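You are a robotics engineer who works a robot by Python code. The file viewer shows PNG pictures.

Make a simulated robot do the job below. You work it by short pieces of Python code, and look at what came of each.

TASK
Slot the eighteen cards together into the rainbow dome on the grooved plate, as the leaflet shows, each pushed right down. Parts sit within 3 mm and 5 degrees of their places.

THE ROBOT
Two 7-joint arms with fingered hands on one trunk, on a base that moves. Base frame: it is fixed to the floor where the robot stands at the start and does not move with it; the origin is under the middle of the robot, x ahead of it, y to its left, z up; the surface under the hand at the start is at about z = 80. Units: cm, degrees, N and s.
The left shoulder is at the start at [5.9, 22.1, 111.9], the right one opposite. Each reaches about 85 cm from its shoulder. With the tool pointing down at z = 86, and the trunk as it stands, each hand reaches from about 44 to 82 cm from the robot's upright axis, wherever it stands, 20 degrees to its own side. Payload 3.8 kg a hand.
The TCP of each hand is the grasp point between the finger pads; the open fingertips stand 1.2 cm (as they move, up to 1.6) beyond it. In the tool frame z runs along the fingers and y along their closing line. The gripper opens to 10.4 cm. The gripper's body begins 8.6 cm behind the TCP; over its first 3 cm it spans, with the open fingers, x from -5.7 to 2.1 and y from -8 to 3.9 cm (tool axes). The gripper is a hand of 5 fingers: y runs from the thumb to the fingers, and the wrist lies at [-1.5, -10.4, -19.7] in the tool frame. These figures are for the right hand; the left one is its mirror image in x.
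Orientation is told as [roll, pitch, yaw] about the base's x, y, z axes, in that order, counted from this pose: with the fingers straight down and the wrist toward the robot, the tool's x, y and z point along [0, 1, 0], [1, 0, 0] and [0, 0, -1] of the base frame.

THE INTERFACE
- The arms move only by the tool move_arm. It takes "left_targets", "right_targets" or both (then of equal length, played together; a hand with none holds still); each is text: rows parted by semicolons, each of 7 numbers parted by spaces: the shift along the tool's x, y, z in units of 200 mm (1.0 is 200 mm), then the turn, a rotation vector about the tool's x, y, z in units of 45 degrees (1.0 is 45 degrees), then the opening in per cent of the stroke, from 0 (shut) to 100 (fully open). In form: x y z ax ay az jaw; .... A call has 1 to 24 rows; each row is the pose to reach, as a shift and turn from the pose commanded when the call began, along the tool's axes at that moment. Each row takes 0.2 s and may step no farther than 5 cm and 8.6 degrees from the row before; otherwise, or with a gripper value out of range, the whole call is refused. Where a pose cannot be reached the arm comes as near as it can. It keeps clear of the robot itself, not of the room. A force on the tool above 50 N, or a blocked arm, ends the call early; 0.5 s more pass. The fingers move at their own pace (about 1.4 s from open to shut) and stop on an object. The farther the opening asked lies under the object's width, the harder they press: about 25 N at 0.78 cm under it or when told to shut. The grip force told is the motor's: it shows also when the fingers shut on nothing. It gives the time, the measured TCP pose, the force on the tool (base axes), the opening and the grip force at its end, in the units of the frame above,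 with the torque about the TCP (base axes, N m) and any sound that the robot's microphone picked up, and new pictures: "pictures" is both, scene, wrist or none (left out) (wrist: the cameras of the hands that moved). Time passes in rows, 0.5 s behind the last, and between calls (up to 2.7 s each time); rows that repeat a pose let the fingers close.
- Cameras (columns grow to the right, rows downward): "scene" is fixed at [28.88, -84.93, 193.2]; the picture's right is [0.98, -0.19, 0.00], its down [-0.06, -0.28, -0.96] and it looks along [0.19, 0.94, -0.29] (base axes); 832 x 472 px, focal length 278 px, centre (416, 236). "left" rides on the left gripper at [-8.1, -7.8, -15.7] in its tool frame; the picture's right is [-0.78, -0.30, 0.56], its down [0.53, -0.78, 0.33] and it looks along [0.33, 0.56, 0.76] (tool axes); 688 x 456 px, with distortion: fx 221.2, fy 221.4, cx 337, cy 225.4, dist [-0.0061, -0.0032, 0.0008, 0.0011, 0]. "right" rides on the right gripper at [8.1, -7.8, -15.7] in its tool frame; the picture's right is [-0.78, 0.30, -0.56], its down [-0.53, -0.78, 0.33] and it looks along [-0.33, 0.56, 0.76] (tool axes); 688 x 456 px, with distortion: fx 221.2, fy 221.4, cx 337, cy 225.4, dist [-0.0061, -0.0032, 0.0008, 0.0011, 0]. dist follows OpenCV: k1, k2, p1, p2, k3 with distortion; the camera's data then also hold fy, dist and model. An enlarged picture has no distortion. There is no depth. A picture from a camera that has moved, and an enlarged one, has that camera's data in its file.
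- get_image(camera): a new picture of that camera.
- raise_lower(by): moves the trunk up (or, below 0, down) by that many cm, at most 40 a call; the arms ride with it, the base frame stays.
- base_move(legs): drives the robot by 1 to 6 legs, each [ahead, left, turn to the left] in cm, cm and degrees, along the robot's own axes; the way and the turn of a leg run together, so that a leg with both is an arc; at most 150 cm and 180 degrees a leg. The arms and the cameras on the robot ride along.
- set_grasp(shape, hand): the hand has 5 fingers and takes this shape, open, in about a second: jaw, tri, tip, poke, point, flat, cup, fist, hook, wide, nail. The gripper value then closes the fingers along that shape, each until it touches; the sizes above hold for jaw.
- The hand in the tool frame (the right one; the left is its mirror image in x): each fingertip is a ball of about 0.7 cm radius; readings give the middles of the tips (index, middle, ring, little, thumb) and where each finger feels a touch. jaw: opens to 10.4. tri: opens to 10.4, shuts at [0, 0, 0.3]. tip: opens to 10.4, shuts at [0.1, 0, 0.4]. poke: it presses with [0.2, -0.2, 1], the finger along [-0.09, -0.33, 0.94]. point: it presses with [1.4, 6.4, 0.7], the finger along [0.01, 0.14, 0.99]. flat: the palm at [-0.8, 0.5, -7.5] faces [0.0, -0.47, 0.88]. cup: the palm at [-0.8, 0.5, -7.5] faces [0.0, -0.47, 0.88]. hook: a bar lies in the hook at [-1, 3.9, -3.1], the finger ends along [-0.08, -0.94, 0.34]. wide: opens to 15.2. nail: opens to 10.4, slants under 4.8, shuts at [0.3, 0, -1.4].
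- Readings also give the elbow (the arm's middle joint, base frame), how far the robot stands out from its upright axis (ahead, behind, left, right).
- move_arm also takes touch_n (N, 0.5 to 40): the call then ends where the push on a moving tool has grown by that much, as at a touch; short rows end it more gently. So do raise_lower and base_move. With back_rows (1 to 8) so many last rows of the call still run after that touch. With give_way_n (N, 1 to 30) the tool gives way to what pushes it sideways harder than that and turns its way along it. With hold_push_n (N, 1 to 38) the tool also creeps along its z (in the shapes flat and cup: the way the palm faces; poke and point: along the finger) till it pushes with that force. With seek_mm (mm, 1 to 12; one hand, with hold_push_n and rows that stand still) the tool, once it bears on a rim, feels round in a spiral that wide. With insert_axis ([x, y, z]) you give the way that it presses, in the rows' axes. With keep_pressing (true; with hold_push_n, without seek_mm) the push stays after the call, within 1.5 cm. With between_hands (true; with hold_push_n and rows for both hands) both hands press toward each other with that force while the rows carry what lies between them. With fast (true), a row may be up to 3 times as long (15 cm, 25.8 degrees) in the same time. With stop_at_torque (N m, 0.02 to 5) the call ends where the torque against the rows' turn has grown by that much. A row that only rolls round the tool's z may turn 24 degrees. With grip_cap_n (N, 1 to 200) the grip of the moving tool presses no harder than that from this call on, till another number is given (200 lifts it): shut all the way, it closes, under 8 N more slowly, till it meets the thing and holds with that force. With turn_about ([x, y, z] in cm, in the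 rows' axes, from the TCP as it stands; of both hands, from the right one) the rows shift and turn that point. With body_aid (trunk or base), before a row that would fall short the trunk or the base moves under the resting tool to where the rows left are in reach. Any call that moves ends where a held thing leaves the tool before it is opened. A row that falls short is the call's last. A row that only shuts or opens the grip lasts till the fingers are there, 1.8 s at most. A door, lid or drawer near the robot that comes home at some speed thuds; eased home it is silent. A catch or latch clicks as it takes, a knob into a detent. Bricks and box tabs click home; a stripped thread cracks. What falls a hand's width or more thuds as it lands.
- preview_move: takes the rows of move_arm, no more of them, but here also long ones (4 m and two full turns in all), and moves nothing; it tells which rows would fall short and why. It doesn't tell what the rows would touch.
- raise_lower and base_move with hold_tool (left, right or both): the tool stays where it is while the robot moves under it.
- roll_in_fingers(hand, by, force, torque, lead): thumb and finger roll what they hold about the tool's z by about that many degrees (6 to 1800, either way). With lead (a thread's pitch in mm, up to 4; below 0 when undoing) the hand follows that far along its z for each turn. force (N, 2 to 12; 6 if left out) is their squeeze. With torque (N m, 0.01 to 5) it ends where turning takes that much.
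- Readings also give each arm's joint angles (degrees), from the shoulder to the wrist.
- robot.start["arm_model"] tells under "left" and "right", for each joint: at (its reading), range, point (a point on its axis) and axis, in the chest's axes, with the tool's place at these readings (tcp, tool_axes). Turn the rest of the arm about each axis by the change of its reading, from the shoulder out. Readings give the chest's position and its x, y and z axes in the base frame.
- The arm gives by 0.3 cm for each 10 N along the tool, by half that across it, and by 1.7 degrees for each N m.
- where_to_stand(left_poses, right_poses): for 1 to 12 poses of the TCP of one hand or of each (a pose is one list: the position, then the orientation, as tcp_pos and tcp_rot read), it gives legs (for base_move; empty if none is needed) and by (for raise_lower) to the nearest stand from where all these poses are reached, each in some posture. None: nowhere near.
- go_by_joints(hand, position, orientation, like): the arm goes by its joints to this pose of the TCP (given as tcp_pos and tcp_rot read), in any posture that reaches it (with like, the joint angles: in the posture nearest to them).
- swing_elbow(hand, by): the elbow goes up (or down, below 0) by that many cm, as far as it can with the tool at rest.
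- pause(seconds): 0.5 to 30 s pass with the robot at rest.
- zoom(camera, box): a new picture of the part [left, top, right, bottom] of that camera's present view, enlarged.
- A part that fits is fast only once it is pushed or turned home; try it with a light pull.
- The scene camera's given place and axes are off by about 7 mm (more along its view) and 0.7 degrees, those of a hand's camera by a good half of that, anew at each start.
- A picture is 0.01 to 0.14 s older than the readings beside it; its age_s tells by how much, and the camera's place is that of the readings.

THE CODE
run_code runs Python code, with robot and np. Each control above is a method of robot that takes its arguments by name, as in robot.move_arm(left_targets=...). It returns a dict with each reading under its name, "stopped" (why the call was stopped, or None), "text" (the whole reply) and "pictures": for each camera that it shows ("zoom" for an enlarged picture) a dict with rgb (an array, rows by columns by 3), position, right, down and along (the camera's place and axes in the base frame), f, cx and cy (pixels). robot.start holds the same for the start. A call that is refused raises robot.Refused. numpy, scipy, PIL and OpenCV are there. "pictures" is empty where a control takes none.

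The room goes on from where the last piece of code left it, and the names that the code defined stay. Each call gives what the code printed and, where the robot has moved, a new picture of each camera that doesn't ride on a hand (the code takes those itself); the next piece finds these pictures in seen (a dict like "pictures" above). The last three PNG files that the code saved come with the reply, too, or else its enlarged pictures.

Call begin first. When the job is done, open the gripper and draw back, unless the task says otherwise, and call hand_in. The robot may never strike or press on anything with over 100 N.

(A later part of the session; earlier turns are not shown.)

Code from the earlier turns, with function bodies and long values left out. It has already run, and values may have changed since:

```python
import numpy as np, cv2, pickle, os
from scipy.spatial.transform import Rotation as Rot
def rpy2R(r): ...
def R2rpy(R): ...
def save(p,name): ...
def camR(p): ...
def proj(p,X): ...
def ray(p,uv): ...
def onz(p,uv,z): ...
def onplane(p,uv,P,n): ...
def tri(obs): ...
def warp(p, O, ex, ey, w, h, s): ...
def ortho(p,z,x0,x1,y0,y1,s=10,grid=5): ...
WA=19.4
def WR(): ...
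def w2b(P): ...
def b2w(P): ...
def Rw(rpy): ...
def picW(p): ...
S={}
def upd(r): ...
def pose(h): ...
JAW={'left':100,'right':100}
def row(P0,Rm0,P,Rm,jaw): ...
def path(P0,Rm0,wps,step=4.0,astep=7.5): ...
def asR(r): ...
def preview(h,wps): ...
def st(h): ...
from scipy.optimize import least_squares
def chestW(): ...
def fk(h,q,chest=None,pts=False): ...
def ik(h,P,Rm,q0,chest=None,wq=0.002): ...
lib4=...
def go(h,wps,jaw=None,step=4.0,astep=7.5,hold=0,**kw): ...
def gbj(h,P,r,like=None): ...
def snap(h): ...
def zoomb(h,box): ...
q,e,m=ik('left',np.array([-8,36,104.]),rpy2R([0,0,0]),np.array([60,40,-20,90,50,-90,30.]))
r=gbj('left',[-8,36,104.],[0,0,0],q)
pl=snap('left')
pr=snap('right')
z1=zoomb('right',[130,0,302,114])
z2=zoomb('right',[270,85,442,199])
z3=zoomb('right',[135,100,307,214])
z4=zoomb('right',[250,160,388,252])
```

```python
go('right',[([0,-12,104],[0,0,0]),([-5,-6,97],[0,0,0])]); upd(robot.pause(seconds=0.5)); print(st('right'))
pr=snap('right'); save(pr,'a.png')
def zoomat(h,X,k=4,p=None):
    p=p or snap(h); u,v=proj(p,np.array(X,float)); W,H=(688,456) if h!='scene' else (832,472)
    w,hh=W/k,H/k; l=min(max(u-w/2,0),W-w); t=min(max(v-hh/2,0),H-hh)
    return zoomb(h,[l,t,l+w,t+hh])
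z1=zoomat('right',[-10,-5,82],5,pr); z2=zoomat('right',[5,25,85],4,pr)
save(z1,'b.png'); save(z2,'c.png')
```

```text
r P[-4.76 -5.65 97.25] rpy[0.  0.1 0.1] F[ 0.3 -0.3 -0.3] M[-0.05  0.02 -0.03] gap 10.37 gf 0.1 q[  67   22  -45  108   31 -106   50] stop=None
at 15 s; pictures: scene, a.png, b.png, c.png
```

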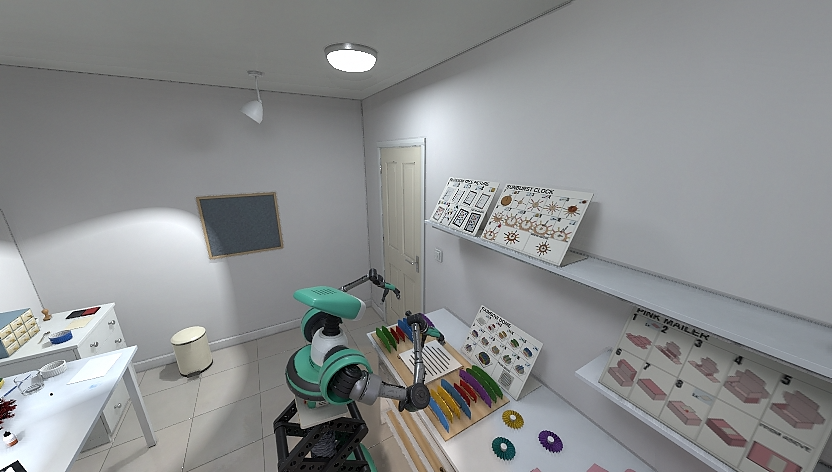

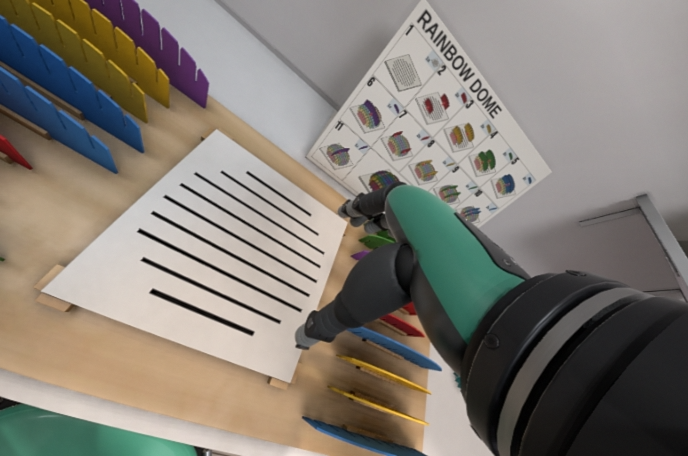

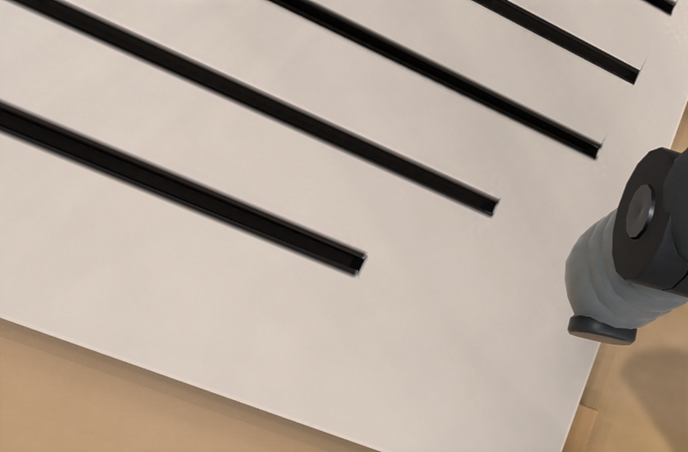

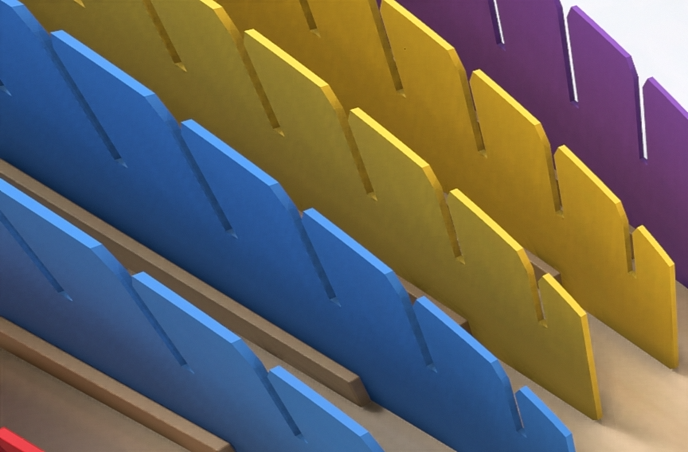

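```python
for i in range(3):
    upd(robot.pause(seconds=0.5)); print(st('right'), S['robot x, y, heading'],S['chest position'])
for i in range(4):
    go('right',[([-5,-6,97],[0,0,0])],hold=1); print(st('right'), S['robot x, y, heading'],S['chest position'], fk('right',S['right_joint angles'])[0])
for i in range(4):
    upd(robot.move_arm(right_targets='0 0 %f 0 0 0 100'%(0.05*(-1)**i))); print(st('right'), S['robot x, y, heading'],S['chest position'], fk('right',S['right_joint angles'])[0])
```

```text
r P[-4.75 -5.65 97.26] rpy[0.  0.1 0.1] F[-0.7  0.5  0.9] M[-0.01 -0.01  0.  ] gap 10.37 gf 0.1 q[  67   22  -45  108   31 -106   50] stop=None [7.11, 22.56, 19.4] [8.78, 23.14, 112.66]
r P[-4.75 -5.65 97.26] rpy[0.  0.1 0.1] F[-0.5  0.6  0.5] M[-0.03 -0.01 -0.02] gap 10.37 gf 0.0 q[  67   22  -45  108   31 -106   50] stop=None [7.11, 22.56, 19.4] [8.78, 23.14, 112.66]
r P[-4.75 -5.65 97.26] rpy[0.  0.1 0.1] F[ 0.5 -0.6 -0.8] M[ 0.03 -0.    0.02] gap 10.37 gf 0.1 q[  67   22  -45  108   31 -106   50] stop=None [7.11, 22.56, 19.4] [8.78, 23.14, 112.66]
r P[-5.03 -5.97 96.91] rpy[-0.  -0.1 -0.4] F[ 0.2 -0.3 -0.1] M[ 0.04  0.01 -0.01] gap 10.37 gf 0.1 q[  67   23  -45  109   31 -106   51] stop=None [7.11, 22.56, 19.4] [8.78, 23.14, 112.66] [-5.07  -6.021 96.898]
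r P[-5.05 -6.04 96.91] rpy[-0.1  0.1  0.1] F[-0.1 -0.1 -0.8] M[-0.   -0.01 -0.03] gap 10.37 gf 0.1 q[  66   23  -45  109   31 -106   50] stop=None [7.11, 22.56, 19.4] [8.78, 23.14, 112.66] [-5.089 -6.163 96.926]
r P[-5.08 -6.09 97.04] rpy[0.  0.1 0.1] F[ 0.2 -0.5 -0.7] M[-0.01  0.01  0.04] gap 10.37 gf 0.1 q[  67   23  -45  109   31 -106   50] stop=None [7.11, 22.56, 19.4] [8.78, 23.14, 112.66] [-5.097 -6.085 97.106]
r P[-4.87 -5.94 97.12] rpy[0.  0.1 0.1] F[-0.5 -0.9 -0.9] M[ 0.02  0.02 -0.01] gap 10.37 gf 0.2 q[  67   22  -45  109   31 -106   50] stop=None [7.11, 22.56, 19.4] [8.77, 23.14, 112.66] [-4.933 -5.977 97.153]
r P[-4.76 -6.24 96.03] rpy[0.  0.1 0.1] F[-0.6  0.3 -1. ] M[ 0.03  0.05 -0.01] gap 10.37 gf 0.0 q[  66   23  -45  109   30 -104   50] stop=None [7.11, 22.56, 19.4] [8.79, 23.13, 112.66] [-4.834 -6.122 96.146]
r P[-4.77 -6.06 96.97] rpy[0.  0.1 0.1] F[0.9 0.3 0.6] M[ 0.01 -0.01 -0.03] gap 10.37 gf 0.0 q[  67   22  -45  108   31 -106   50] stop=None [7.11, 22.56, 19.4] [8.77, 23.15, 112.67] [-4.797 -6.132 97.161]
r P[-4.69 -6.04 96.01] rpy[0.  0.1 0.1] F[-0.  -0.3 -0.8] M[-0.01  0.01 -0.02] gap 10.37 gf 0.0 q[  66   23  -45  109   30 -104   50] stop=None [7.11, 22.56, 19.4] [8.79, 23.14, 112.66] [-4.724 -6.125 96.127]
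r P[-4.78 -6.02 96.9 ] rpy[0.  0.  0.1] F[-0.4  0.1 -0.6] M[ 0.    0.   -0.01] gap 10.37 gf 0.0 q[  67   22  -45  108   31 -105   50] stop=None [7.11, 22.56, 19.4] [8.76, 23.15, 112.66] [-4.805 -5.937 97.029]
at 22 s; pictures: scene
```

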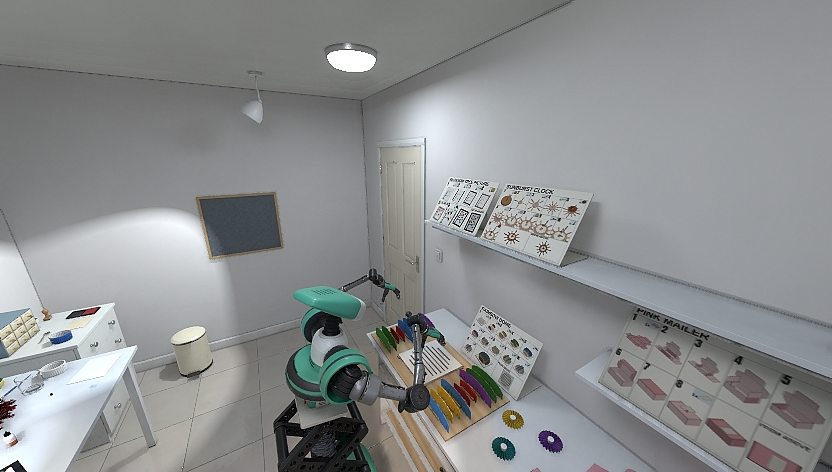

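```python
lib5=r'''
import time
def zoombox(h,pts,p=None,margin=8,maxk=6):
    p=p or snap(h); uv=proj(p,np.array(pts,float)).reshape(-1,2); W,H=(688,456) if h!='scene' else (832,472)
    uv=np.clip(uv,[0,0],[W,H]); lo=uv.min(0)-margin; hi=uv.max(0)+margin
    k=max(1,min(maxk,W/(hi[0]-lo[0]),H/(hi[1]-lo[1]))); w,hh=W/k,H/k; c=(lo+hi)/2
    l=min(max(c[0]-w/2,0),W-w); t=min(max(c[1]-hh/2,0),H-hh)
    return zoomb(h,[l,t,l+w,t+hh])
def hires(h,k=4,box=None):
    # mosaic of enlarged pictures as one pinhole picture
    W,H=(688,456); box=box or [0,0,W,H]; w,hh=W//k,H//k
    l0,t0,r0,b0=[int(round(b)) for b in box]; l0=max(l0,0);t0=max(t0,0);r0=min(r0,W);b0=min(b0,H)
    nx=max(1,int(np.ceil((r0-l0-4)/(w-4)))); ny=max(1,int(np.ceil((b0-t0-4)/(hh-4))))
    ls=np.linspace(l0,r0-w,nx) if nx>1 else [min(max((l0+r0-w)/2,0),W-w)]
    ts=np.linspace(t0,b0-hh,ny) if ny>1 else [min(max((t0+b0-hh)/2,0),H-hh)]
    return [zoomb(h,[int(l),int(t),int(l)+w,int(t)+hh]) for t in ts for l in ls]
'''
open('lib5.py','w').write(lib5); exec(lib5)
t=time.time(); pr=snap('right'); T=hires('right',4,[30,110,370,400]); print(time.time()-t,len(T))
for z in T: print(z['rgb'].shape,z['f'],z['cx'],z['cy'],z['position'],z['along'],z.get('fy'),z.get('dist'))
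print(pr['position'],pr['along'])
P,Rm=pr['tool']; print(Rm.T@(pr['position']-P), camR(pr)@Rm)
save(ortho(pr,82,-20,20,-20,20,20),'a.png')
```

```text
6.283402919769287 6
(452, 688, 3) 829.1 1196.5 454.0 [-12.563   2.198 112.56 ] [ 0.557 -0.333 -0.761] None None
(452, 688, 3) 871.0 555.0 457.8 [-12.563   2.198 112.56 ] [ 0.557 -0.333 -0.761] None None
(452, 688, 3) 836.0 1200.4 111.9 [-12.563   2.198 112.56 ] [ 0.557 -0.333 -0.761] None None
(452, 688, 3) 874.3 555.1 108.9 [-12.563   2.198 112.56 ] [ 0.557 -0.333 -0.761] None None
(452, 688, 3) 817.6 1189.4 -222.3 [-12.563   2.198 112.56 ] [ 0.557 -0.333 -0.761] None None
(452, 688, 3) 866.3 554.7 -237.1 [-12.563   2.198 112.56 ] [ 0.557 -0.333 -0.761] None None
[-12.563   2.198 112.56 ] [ 0.557 -0.333 -0.761]
[  8.235  -7.767 -15.66 ] [[-0.776  0.296 -0.557]
 [-0.535 -0.777  0.333]
 [-0.334  0.556  0.761]]
at 22 s; pictures: a.png
```

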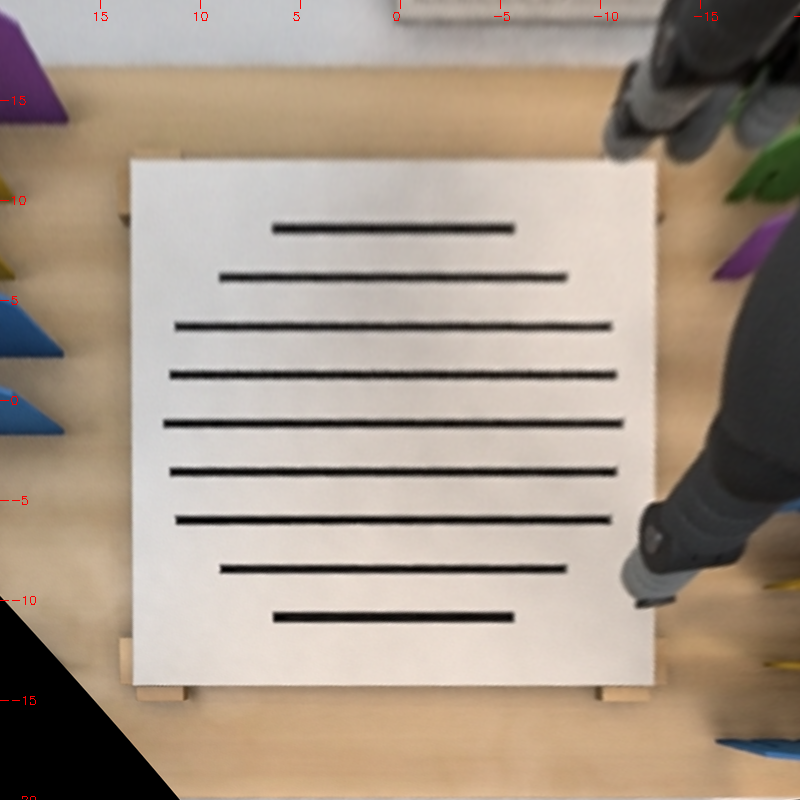

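```python
PLC=np.array([[x,y,82] for x in(-14.5,12.5) for y in(-13,13.7)])
CAL={'right':[],'left':[]}
def calshot(h):
    upd(robot.pause(seconds=0.5)); p=snap(h); z=zoombox(h,PLC,p); CAL[h].append((p,z))
    P,Rm=p['tool']; print(st(h)[:60],np.round(Rm.T@(p['position']-P),2),round(z['f']))
calshot('right')
for P,r_ in [([0,-14,100],[0,0,0]),([3,-10,102],[0,15,0]),([5,-8,101],[0,-10,30]),([8,-4,100],[0,0,60]),([11,0,100],[0,0,90]),([10,6,104],[15,0,90]),([4,-8,104],[-15,10,60]),([-3,-14,100],[-15,0,20]),([-5,-14,103],[10,10,-15]),([-4,-12,110],[0,10,0])]:
    t=preview('right',[(np.array(P,float),r_)])
    if 'every row' not in t: print(P,r_,t.split('\n')[0]); continue
    go('right',[(P,r_)]); calshot('right')
save(np.vstack([np.hstack([cv2.resize(ortho(z,82,-18,16,-17,17,12),(300,300)) for p,z in (CAL['right']*3)[i*4:i*4+4]]) for i in range(3)]),'a.png')
```

```text
r P[-4.77 -6.03 96.91] rpy[0.  0.  0.1] F[0.9 0.  0.8] M[-0. [  8.23  -7.77 -15.66] 341
r P[  0.26 -13.83  99.89] rpy[ 0.4  0.  -0.4] F[ 0.4 -0.4  0 [  8.13  -7.79 -15.68] 306
r P[  2.81 -10.16 102.03] rpy[-0.3 14.9  0. ] F[-0.1  1.   0 [  8.21  -7.82 -15.6 ] 348
r P[  4.84  -7.81 101.21] rpy[-0.1 -9.9 29.8] F[-0.  -0.3  0 [  8.    -7.68 -15.6 ] 319
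r P[ 7.99 -4.08 99.83] rpy[ 0.  -0.3 60.2] F[ 0.3 -0.2 -0.1] [  8.16  -7.73 -15.66] 323
[11, 0, 100] [0, 0, 90] right hand would fall short: row 1 (row 1: the arm is stretched; short by 2.9 cm and 16.0 degrees; no clear posture reaches the last pose from here; it does with the base 10.0 cm ahead and 0.0 to the left; it does with the tool turned by [10.0, -28.0, 0.0] degrees about the base axes; with body_aid the robot looks for a place from which the rows are in reach)
[10, 6, 104] [15, 0, 90] right hand would fall short: row 1 (row 1: the arm is stretched; short by 8.1 cm and 25.0 degrees; no clear posture reaches the last pose from here; it does with the base 20.0 cm ahead and 0.0 to the left; with body_aid the robot looks for a place from which the rows are in reach)
r P[  4.03  -7.85 104.11] rpy[-14.9   9.9  60.1] F[-0.9 -0.7 [  8.1   -7.68 -15.58] 375
r P[ -3.08 -13.97  99.92] rpy[-15.1  -0.2  20. ] F[-0.1 -0.5 [  7.98  -7.75 -15.68] 321
r P[ -4.89 -14.16 103.24] rpy[  9.7   9.9 -14.9] F[ 0.4 -0.  [  8.01  -7.65 -15.57] 445
r P[ -3.87 -11.94 109.96] rpy[ 0.4 10.4 -0.1] F[ 0.8 -0.3 -0 [  8.01  -7.75 -15.64] 444
at 37 s; pictures: scene, a.png
```

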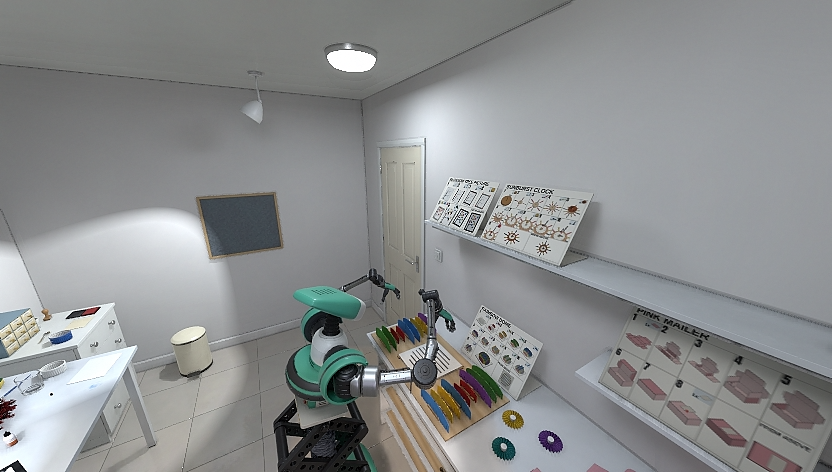

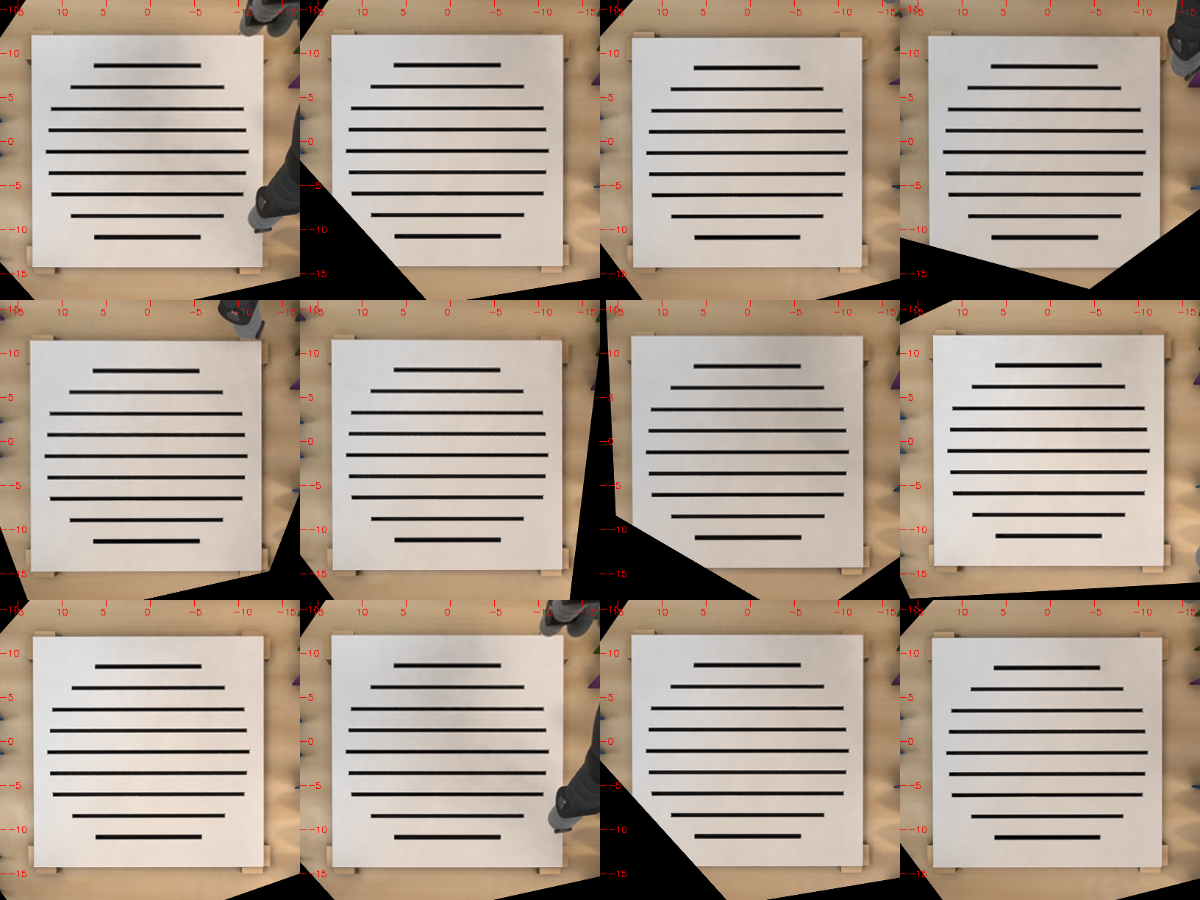

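```python
go('right',[([-6,-36,104],[0,0,0])]); print(st('right'))
for P,r_ in [([-4,16,104],[0,0,0]),([-5,8,98],[0,0,0]),([0,14,100],[0,0,0]),([3,10,102],[0,15,0]),([5,8,101],[0,-10,-30]),([8,4,100],[0,0,-60]),([4,8,104],[15,10,-60]),([-3,14,100],[15,0,-20]),([-5,14,103],[-10,10,15]),([-4,12,110],[0,10,0]),([-4,14,102],[0,0,0])]:
    t=preview('left',[(np.array(P,float),r_)])
    if 'every row' not in t: print(P,r_,t.split('\n')[0]); continue
    go('left',[(P,r_)]); calshot('left')
save(np.vstack([np.hstack([cv2.resize(ortho(z,82,-18,16,-17,17,12),(300,300)) for p,z in (CAL['left']*3)[i*4:i*4+4]]) for i in range(3)]),'a.png')
```

```text
r P[ -5.96 -35.95 103.95] rpy[-0.3 -0.3  0.2] F[-0.6 -0.3  0. ] M[ 0.    0.01 -0.02] gap 10.37 gf 0.2 q[ 81  76 -49 107  74 -80  28] stop=None
l P[ -3.83  16.09 103.61] rpy[ 0.  -0.2 -0.1] F[ 0.5 -0.6 -0 [ -8.08  -7.77 -15.85] 364
l P[-4.93  7.93 98.21] rpy[-0.1 -0.1  0.4] F[-0.1  0.  -0.2] [ -8.03  -7.83 -15.89] 352
l P[-0.23 14.2  99.99] rpy[ 0.1  0.2 -0.1] F[ 0.6 -0.1 -0.5] [ -8.05  -7.82 -15.92] 313
l P[  3.07   9.95 102.23] rpy[-0.1 14.8  0.1] F[0.5 0.  1. ] [ -8.05  -7.77 -15.89] 355
l P[  5.04   7.8  101.05] rpy[ -0.1 -10.  -29.8] F[ 0.3  0.3 [ -8.05  -7.84 -15.74] 323
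l P[ 8.02  4.15 99.98] rpy[  0.    0.2 -60.3] F[-1.1  1.3 -0 [ -8.16  -7.73 -15.82] 321
l P[  3.81   7.91 104.03] rpy[ 15.1  10.  -59.8] F[ 0.6 -0.5 [ -8.07  -7.87 -15.76] 377
l P[-2.66 13.86 99.86] rpy[ 14.8  -0.1 -20.2] F[-0.2 -0.6  0 [ -8.2   -7.94 -15.81] 322
l P[ -5.28  14.09 103.09] rpy[-9.5 10.1 15.2] F[ 1.2  0.3 -0 [ -8.01  -7.75 -15.7 ] 452
l P[ -4.15  12.04 110.11] rpy[-0.5 10.  -0.1] F[-0.2  0.3 -0 [ -7.95  -7.77 -15.79] 450
l P[ -3.9   14.17 102.  ] rpy[ 0.1  0.3 -0. ] F[1.3 0.1 0.6] [ -8.03  -7.78 -15.74] 356
at 60 s; pictures: scene, a.png
```

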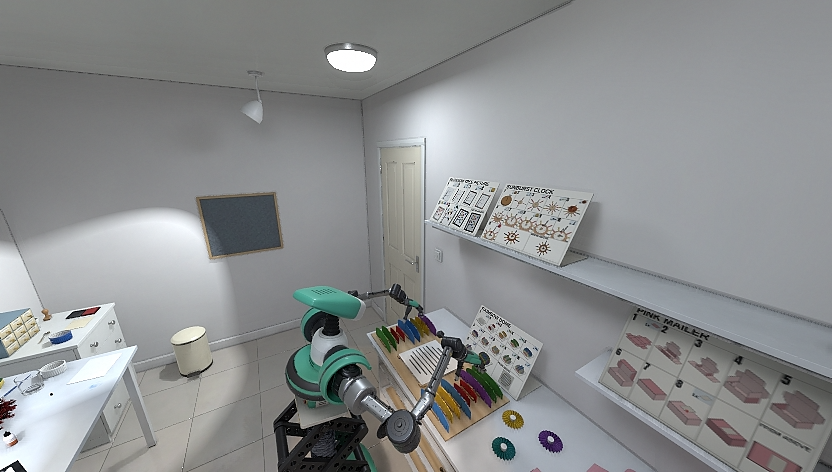

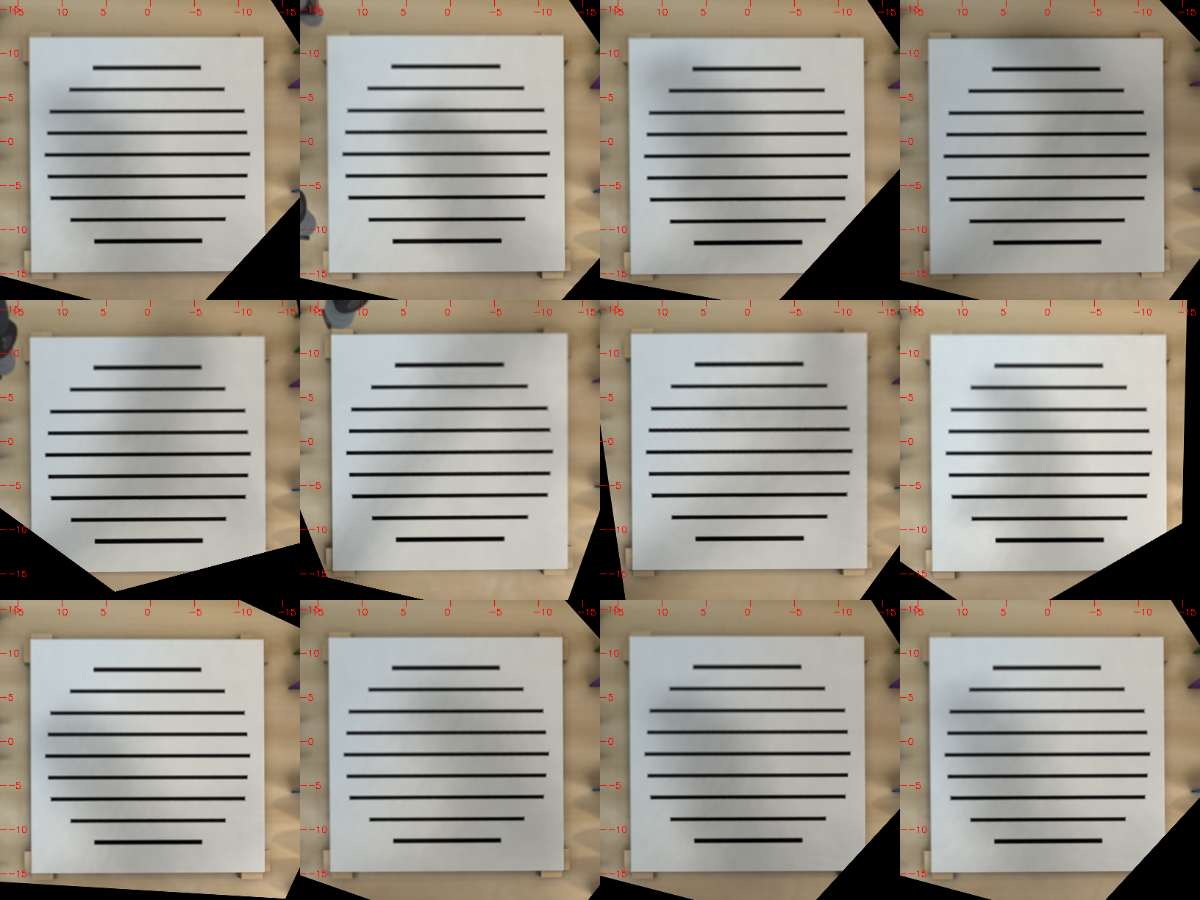

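```python
from scipy import ndimage as ndi
def groove_pts(z):
    s=30; x1,y1=14.,15.; im=warp(z,[x1,y1,82],[0,-1,0],[-1,0,0],30,30,s).astype(float).mean(2)
    bg=ndi.grey_closing(im,size=(31,31)); bg=ndi.gaussian_filter(bg,3); d=1-im/np.maximum(bg,1)
    lab,n=ndi.label((d>0.45)&(bg>90)); out=[]
    for i,sl in enumerate(ndi.find_objects(lab)):
        w=sl[1].stop-sl[1].start; hh=sl[0].stop-sl[0].start
        if w<10*s or hh>1.2*s or w>24.5*s: continue
        r0,r1=sl[0].start-8,sl[0].stop+8; cols=np.arange(sl[1].start+10,sl[1].stop-10)
        D=np.clip(d[r0:r1,cols]-0.1,0,None); cy=(D*np.arange(r0,r1)[:,None]).sum(0)/D.sum(0); pf=np.polyfit(cols,cy,1)
        cc=np.arange(sl[1].start-12,sl[1].stop+12); prof=np.mean([ndi.map_coordinates(d,[np.polyval(pf,cc)+o,cc],order=1) for o in(-1.5,0,1.5)],0)
        e=[]
        for pr_,c_ in((prof,cc),(prof[::-1],cc[::-1])):
            th=np.median(pr_[18:35])/2; k=np.argmax(pr_>th); e.append(c_[k-1]+(c_[k]-c_[k-1])*(th-pr_[k-1])/(pr_[k]-pr_[k-1]))
        out.append([[x1-np.polyval(pf,c)/s,y1-c/s,82] for c in e])
    out=np.array(sorted(out,key=lambda a:a[0][0]))
    return out
OBS=[]
for h in CAL:
    for p,z in CAL[h]:
        g=groove_pts(z)
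        if len(g)!=9: print('bad',h,len(g)); continue
        OBS.append((h,p,z,proj(z,g)))
print(np.round(g[:,:,:2].reshape(9,4),2))
def setcam(z,pos,R):
    q=dict(z); q['position']=pos; q['right'],q['down'],q['along']=R; return q
NOM={h:(np.mean([p['tool'][1].T@(p['position']-p['tool'][0]) for p,z in CAL[h]],0), Rot.from_matrix([camR(p)@p['tool'][1] for p,z in CAL[h]]).mean().as_matrix()) for h in CAL}
def model(x):
    cx,cy,cz,yaw,pitch=x[:5]; L=x[5:10]
    pts=np.array([[[(i-4)*pitch,sg*L[abs(i-4)],0] for sg in(1,-1)] for i in range(9)])
    return pts@Rot.from_euler('z',yaw,degrees=True).as_matrix().T+[cx,cy,cz]
def solve(mode):
    n=len(OBS)
    def f(x):
        M=model(x); res=[]
        for k,(h,p,z,uv) in enumerate(OBS):
            m=x[10:16] if h=='right' else x[16:22]; e=x[22+6*k:28+6*k]
            if mode=='tool': P,Rm=p['tool']
            else: Rm=camR(p).T@NOM[h][1]; P=p['position']-Rm@NOM[h][0]
            Rm=Rot.from_rotvec(e[3:],degrees=True).as_matrix()@Rm; P=P+e[:3]
            q=setcam(z,P+Rm@(NOM[h][0]+m[:3]),Rot.from_rotvec(m[3:],degrees=True).as_matrix()@NOM[h][1]@Rm.T)
            res+= [((proj(q,M)-uv)/0.25).ravel(),e[:3]/0.06,e[3:]/0.08]
        return np.concatenate(res)
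    x0=np.r_[-1.3,0.3,82.2,0,2.4,11.4,11.1,10.8,8.6,6,np.zeros(12+6*n)]
    s=least_squares(f,x0); x=s.x; r=f(x).reshape(n,-1)
    print(mode,'plate',x[:10],'\nR',x[10:16],'L',x[16:22],'\npx rms',r[:,:36].std()*.25,'pose dev',x[22:].reshape(n,6).std(0))
    C=np.linalg.inv(s.jac.T@s.jac); print('sd',np.sqrt(np.diag(C))[:22])
    return x
xt=solve('tool'); xc=solve('cam'); print(NOM)
```

```text
[[-11.25   6.35 -11.19  -5.9 ]
 [ -8.81   9.04  -8.74  -8.54]
 [ -6.33  11.31  -6.24 -10.76]
 [ -3.88  11.64  -3.81 -11.04]
 [ -1.43  11.96  -1.36 -11.33]
 [  1.04  11.66   1.1  -11.01]
 [  3.48  11.39   3.52 -10.7 ]
 [  5.97   9.14   6.01  -8.45]
 [  8.44   6.48   8.45  -5.77]]
tool plate [-1.517 -0.054 82.439  0.211  2.405 11.413 11.112 10.815  8.619  6.009] 
R [-0.288 -0.062 -0.371  0.347  0.217  0.351] L [-0.076  0.18   0.341 -0.266 -0.482  0.158] 
px rms 0.14346609779483163 pose dev [0.039 0.041 0.048 0.031 0.034 0.058]
sd [0.036 0.033 0.1   0.134 0.006 0.031 0.03  0.029 0.023 0.016 0.051 0.053 0.106 0.088 0.061 0.109 0.049 0.051 0.105 0.085 0.058 0.108]
cam plate [-1.568 -0.021 82.493  0.355  2.409 11.432 11.131 10.833  8.634  6.02 ] 
R [-0.275 -0.111 -0.483  0.265  0.253  0.461] L [-0.055  0.107  0.233 -0.187 -0.461  0.277] 
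px rms 0.14418083263342377 pose dev [0.038 0.05  0.05  0.02  0.029 0.048]
sd [0.036 0.033 0.099 0.133 0.006 0.031 0.03  0.029 0.023 0.016 0.051 0.053 0.106 0.088 0.061 0.109 0.049 0.051 0.105 0.085 0.058 0.108]
{'right': (array([  8.094,  -7.736, -15.629]), array([[-0.776,  0.297, -0.556],
       [-0.535, -0.777,  0.332],
       [-0.334,  0.555,  0.762]])), 'left': (array([ -8.06 ,  -7.806, -15.81 ]), array([[-0.777, -0.296,  0.556],
       [ 0.534, -0.777,  0.333],
       [ 0.333,  0.556,  0.761]]))}
at 60 s; pictures: none, as the robot has not moved
```

```python
def solve2():
    n=len(OBS)
    def f(x):
        M=model(x); res=[[(x[4]-2.4)/1e-4]]
        for k,(h,p,z,uv) in enumerate(OBS):
            m=x[10:16] if h=='right' else x[16:22]; e=x[22+6*k:28+6*k]
            P,Rm=p['tool']; R2=camR(p).T@NOM[h][1]; P2=p['position']-R2@NOM[h][0]
            P=(P+P2)/2; Rm=Rot.from_matrix([Rm,R2]).mean().as_matrix()
            Rm=Rot.from_rotvec(e[3:],degrees=True).as_matrix()@Rm; P=P+e[:3]
            q=setcam(z,P+Rm@(NOM[h][0]+m[:3]),Rot.from_rotvec(m[3:],degrees=True).as_matrix()@NOM[h][1]@Rm.T)
            res+= [((proj(q,M)-uv)/0.25).ravel(),e[:3]/0.05,e[3:]/0.07]
        return np.concatenate(res)
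    x0=np.r_[-1.3,0.3,82.2,0,2.4,11.4,11.1,10.8,8.6,6,np.zeros(12+6*n)]
    x=least_squares(f,x0).x; print(x[:22],x[22:].reshape(n,6).std(0)); return x
x=solve2()
MNT={h:(NOM[h][0]+m[:3],Rot.from_rotvec(m[3:],degrees=True).as_matrix()@NOM[h][1]) for h,m in(('right',x[10:16]),('left',x[16:22]))}
ZP=x[2]; GL=x[5:10].copy()
WO=w2b([x[0],x[1],0]); WA=WA+x[3]; print(WO,WA,ZP,GL,MNT)
lib6=r'''
def fixcam(p,h):
    P,Rm=pose(h); R2=camR(p).T@NOM[h][1]; P2=p['position']-R2@NOM[h][0]
    P=(P+P2)/2; Rm=Rot.from_matrix([Rm,R2]).mean().as_matrix()
    return withtool(p,h,P,Rm)
def withtool(p,h,P,Rm):
    q=dict(p); q['tool']=(P,Rm); q['cam']=h; q['position']=P+Rm@MNT[h][0]; q['right'],q['down'],q['along']=MNT[h][1]@Rm.T
    return q
def snap(h):
    p=picW(robot.get_image(camera=h)['pictures'][h]); p['cam']=h
    return p if h=='scene' else fixcam(p,h)
def zoomb(h,box):
    p=picW(robot.zoom(camera=h,box=[int(round(b)) for b in box])['pictures']['zoom']); p['cam']=h
    return p if h=='scene' else fixcam(p,h)
'''
open('lib6.py','w').write(lib6); exec(lib6)
pickle.dump(dict(MNT=MNT,NOM=NOM,WO=WO,WA=WA,ZP=ZP,GL=GL),open('cal.pkl','wb'))
go('left',[([-14,38,100],[0,0,0])]); print(st('left'))
pl=snap('left'); save(pl,'a.png')
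z=zoombox('left',[[-17,17,81],[-17,42,81],[-10,17,89],[-10,42,89]],pl); save(z,'b.png')
save(ortho(pl,81,-22,22,12,46,20),'c.png')
```

```text
[-1.544 -0.035 82.508  0.293  2.4   11.39  11.091 10.794  8.603  5.998 -0.274 -0.06  -0.371  0.3    0.24   0.413 -0.076  0.169  0.341 -0.217 -0.469  0.223] [0.03  0.038 0.038 0.018 0.026 0.038]
[61.406 41.654  0.   ] 19.692710961421106 82.50843312291461 [11.39  11.091 10.794  8.603  5.998] {'right': (array([  7.819,  -7.797, -16.   ]), array([[-0.774,  0.305, -0.556],
       [-0.539, -0.778,  0.324],
       [-0.333,  0.55 ,  0.766]])), 'left': (array([ -8.137,  -7.637, -15.469]), array([[-0.781, -0.297,  0.549],
       [ 0.533, -0.776,  0.339],
       [ 0.325,  0.557,  0.764]]))}
l P[-14.16  37.88  99.77] rpy[ 0.  -0.3  0.1] F[-0.2 -0.3 -0.5] M[-0.03  0.   -0.01] gap 10.36 gf 0.0 q[ 75 104 -54 128  84 -63  30] stop=None
at 62 s; pictures: scene, a.png, b.png, c.png
```

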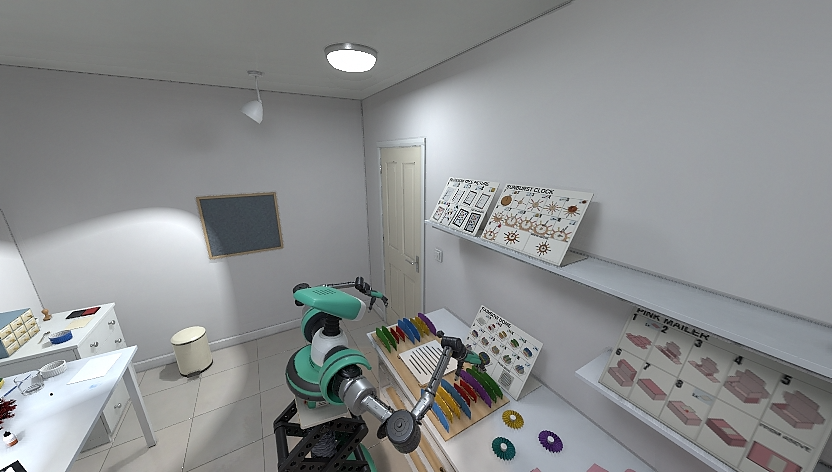

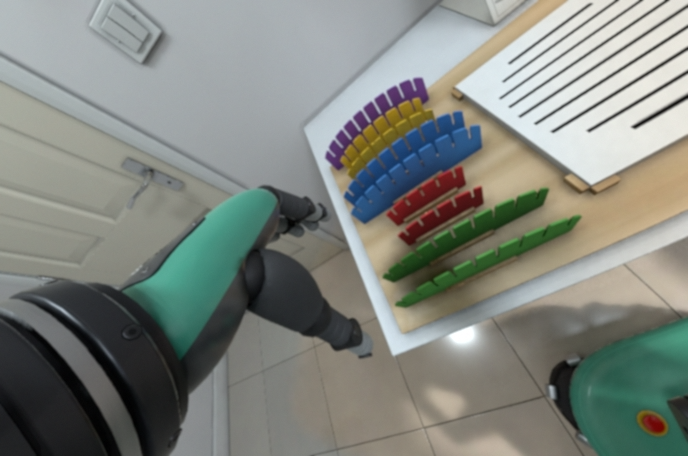

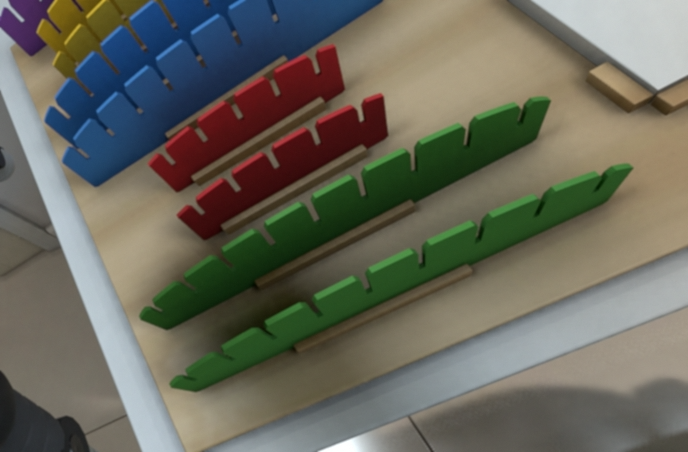

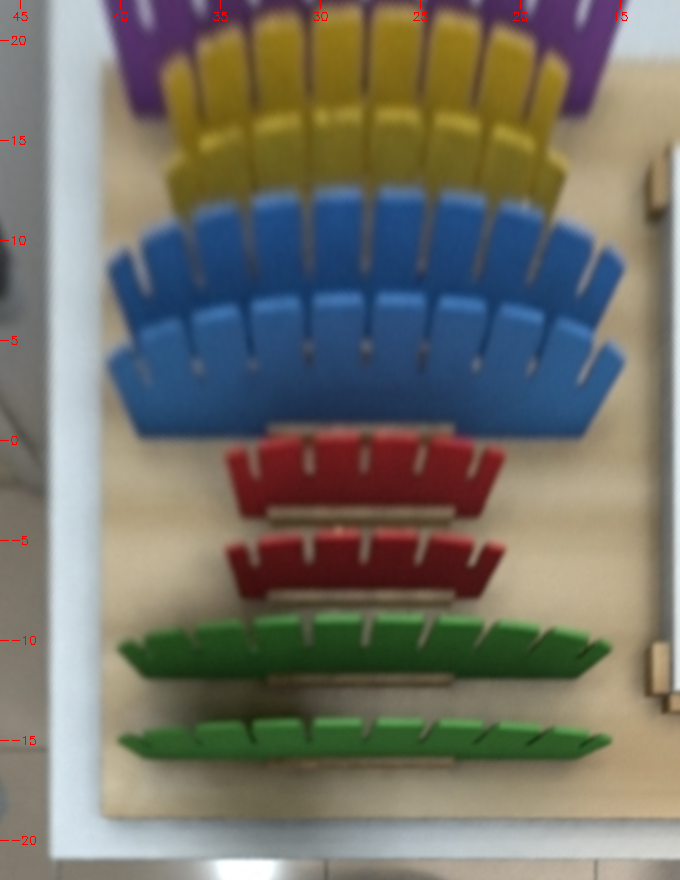

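```python
def face(p,X,y0,y1,z0,z1,s=40,grid=True):
    im=warp(p,[X,y1,z1],[0,-1,0],[0,0,-1],y1-y0,z1-z0,s).copy()
    if grid:
        for z_ in np.arange(np.ceil(z0),z1):
            j=int(round((z1-z_)*s)); cv2.line(im,(0,j),(8,j),(255,255,255),1); cv2.putText(im,'%g'%z_,(10,j+4),0,0.35,(255,255,255),1)
        for y in np.arange(np.ceil(y0),y1):
            i=int(round((y1-y)*s)); cv2.line(im,(i,0),(i,8),(255,255,255),1); cv2.putText(im,'%g'%y,(i-8,20),0,0.35,(255,255,255),1)
    return im
ims=[]
for X in(-4,0,8,16):
    z=zoombox('left',[[X,16,81],[X,40,81],[X,16,91],[X,40,91]],pl); ims.append(face(z,X-0.1,15,41,80,92,36))
save(np.vstack(ims[:2]),'a.png'); save(np.vstack(ims[2:]),'b.png')
```

```text
at 62 s; pictures: a.png, b.png
```

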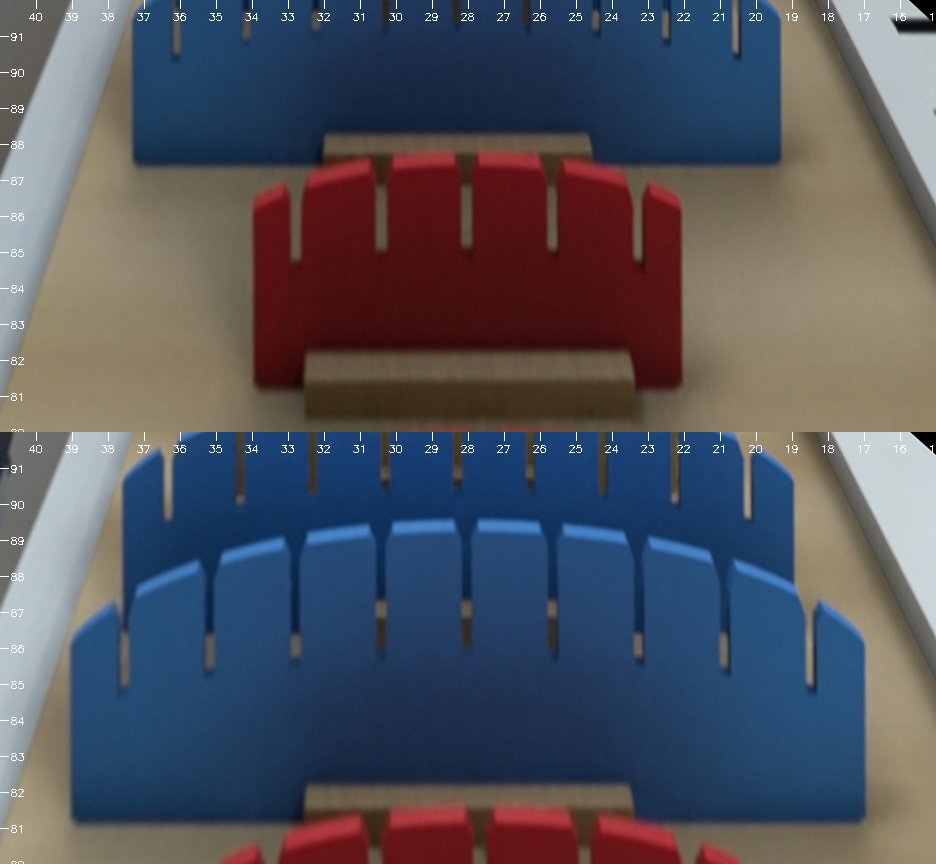

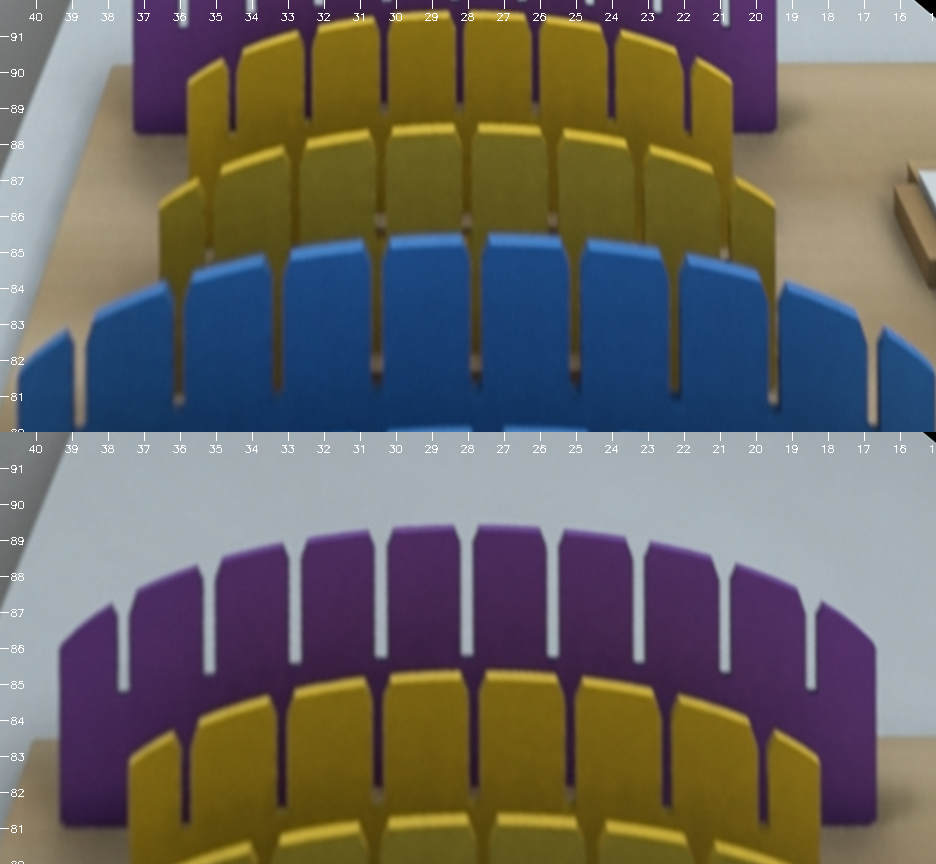

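```python
go('left',[([-4,14,103],[0,0,0])]); 
go('right',[([-4,-16,100],[0,0,0])]);
def setjaw(h,j,n=1,**kw):
    JAW[h]=j; return upd(robot.move_arm(**{h+'_targets':';'.join(['0 0 0 0 0 0 %.2f'%j]*n)},**kw))
for sh in('jaw','tri','tip','nail'):
    upd(robot.set_grasp(shape=sh,hand='left'))
    for j in(30,15,3):
        setjaw('left',j); print(sh,j,S['left_finger_gap'],S['left_grasp_force'],S['left_fingertips'])
save(snap('right'),'a.png'); print(st('right'))
```

```text
jaw 30 3.05 0.1 [[-0.62, 2.19, 0.44], [1.14, 2.15, 0.43], [2.64, 2.2, -0.03], [4.39, 2.62, -1.23], [0.01, -2.29, 0.3]]
jaw 15 1.61 0.0 [[-0.57, 0.93, 0.29], [1.14, 1.31, 0.29], [2.69, 1.47, -0.02], [4.27, 1.71, -1.2], [-0.13, -0.78, 0.01]]
jaw 3 0.43 0.0 [[-0.62, 0.79, 0.36], [1.1, 0.7, 0.35], [2.66, 0.88, 0.03], [4.26, 1.03, -1.23], [0.02, -0.41, 0.11]]
tri 30 3.11 0.1 [[-0.76, 2.32, 0.42], [0.84, 2.3, 0.4], [2.52, -0.7, -5.46], [3.63, -0.76, -6.09], [0.05, -2.29, 0.31]]
tri 15 1.46 0.0 [[-0.8, 1.38, 0.33], [0.96, 1.4, 0.39], [2.46, -0.73, -5.58], [3.51, -0.77, -6.24], [-0.06, -1.17, 0.14]]
tri 3 0.47 0.0 [[-0.73, 0.78, 0.29], [0.96, 0.47, 0.2], [2.59, -0.69, -5.8], [3.54, -0.81, -6.43], [-0.1, -0.28, 0.06]]
tip 30 2.9 0.1 [[0.04, 2.18, 0.39], [0.87, -0.43, -4.74], [2.56, -0.77, -5.6], [3.6, -0.83, -6.17], [-0.03, -2.3, 0.28]]
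tip 15 1.69 0.0 [[-0.11, 1.35, 0.41], [0.87, -0.43, -4.74], [2.52, -0.68, -5.46], [3.68, -0.8, -6.18], [0.02, -1.49, 0.32]]
tip 3 0.65 11.8 [[-0.18, 0.35, 0.23], [0.89, -0.42, -4.9], [2.5, -0.72, -5.85], [3.66, -0.78, -6.36], [-0.04, -0.68, 0.16]]
nail 30 3.13 0.1 [[-0.13, 2.23, -1.43], [0.9, -0.39, -4.79], [2.45, -0.71, -5.49], [3.65, -0.84, -6.22], [-0.23, -2.37, -1.52]]
nail 15 1.63 0.0 [[-0.27, 1.48, -1.45], [0.94, -0.34, -4.74], [2.45, -0.71, -5.49], [3.68, -1.0, -6.1], [-0.35, -1.53, -1.48]]
nail 3 0.4 0.0 [[-0.41, 0.79, -1.45], [0.94, -0.34, -4.74], [2.45, -0.71, -5.49], [3.61, -0.78, -6.21], [-0.33, -1.04, -1.56]]
r P[ -3.95 -16.02 100.43] rpy[ 0.2  0.2 -0.2] F[0.6 0.6 1.7] M[-0.02 -0.02 -0.01] gap 10.37 gf 0.1 q[ 84  50 -58 114  57 -92  54] stop=None
at 89 s; pictures: scene, a.png
```

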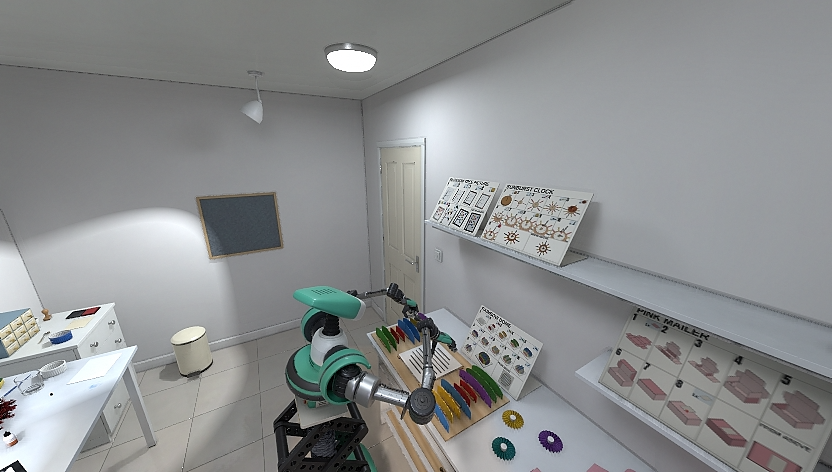

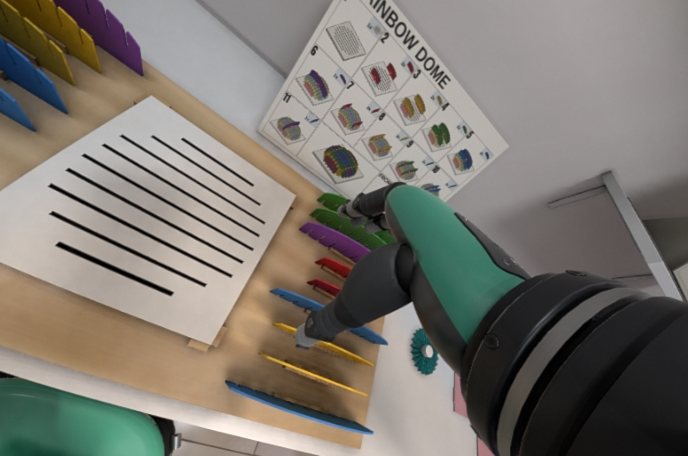

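```python
upd(robot.set_grasp(shape='tri',hand='left')); setjaw('left',15,2)
upd(robot.set_grasp(shape='tri',hand='right')); setjaw('right',15,2)
print(preview('right',[(np.array([6,-14,97.]),[25,0,80])]))
go('right',[([6,-14,98],[25,0,80])]); print(st('right'))
go('left',[([-2,6,92],[0,0,0])]); print(st('left'))
pr=snap('right'); save(pr,'a.png'); print(pr['position'],pr['along'])
save(zoomat('right',pose('left')[0]+[0,0,2],4,pr),'b.png')
pl=snap('left'); save(zoomat('left',pose('left')[0],4,pl),'c.png'); print(S['left_fingertips'],S['right_fingertips'])
```

```text
right hand would fall short: row 1 (row 1: the arm is stretched; short by 1.3 cm and 8.0 degrees; the last pose is in reach with the trunk moved by -15.0 cm; with body_aid the robot looks for a place from which the rows are in reach)
right fingertips at the last pose, as now bent (base frame): [[70.4, 31.7, 96.8], [72.0, 32.0, 96.1], [76.3, 30.5, 100.8], [77.6, 30.6, 100.9], [71.8, 28.8, 96.6]]
r P[  4.69 -14.43  97.98] rpy[22.3  1.7 71.8] F[ 0.4 -0.1  0.8] M[-0.   -0.01  0.01] gap 1.46 gf 0.0 q[  99   10  -53   14   95 -101  -56] stop=None
l P[-1.93  6.06 92.36] rpy[0.  0.  0.2] F[-0.6 -0.7  0.3] M[ 0.03  0.01 -0.04] gap 1.47 gf 0.0 q[ 81  34 -68 106  43 -89  64] stop=None
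[  1.355 -20.891 116.003] [ 0.18   0.493 -0.851]
[[-0.94, 1.47, 0.42], [0.88, 1.52, 0.42], [2.45, -0.71, -5.49], [3.61, -0.78, -6.21], [0.05, -1.46, 0.23]] [[0.92, 1.53, 0.4], [-0.92, 1.48, 0.4], [-2.52, -0.72, -5.52], [-3.69, -0.81, -6.06], [0.0, -1.63, 0.37]]
at 100 s; pictures: scene, a.png, b.png, c.png
```

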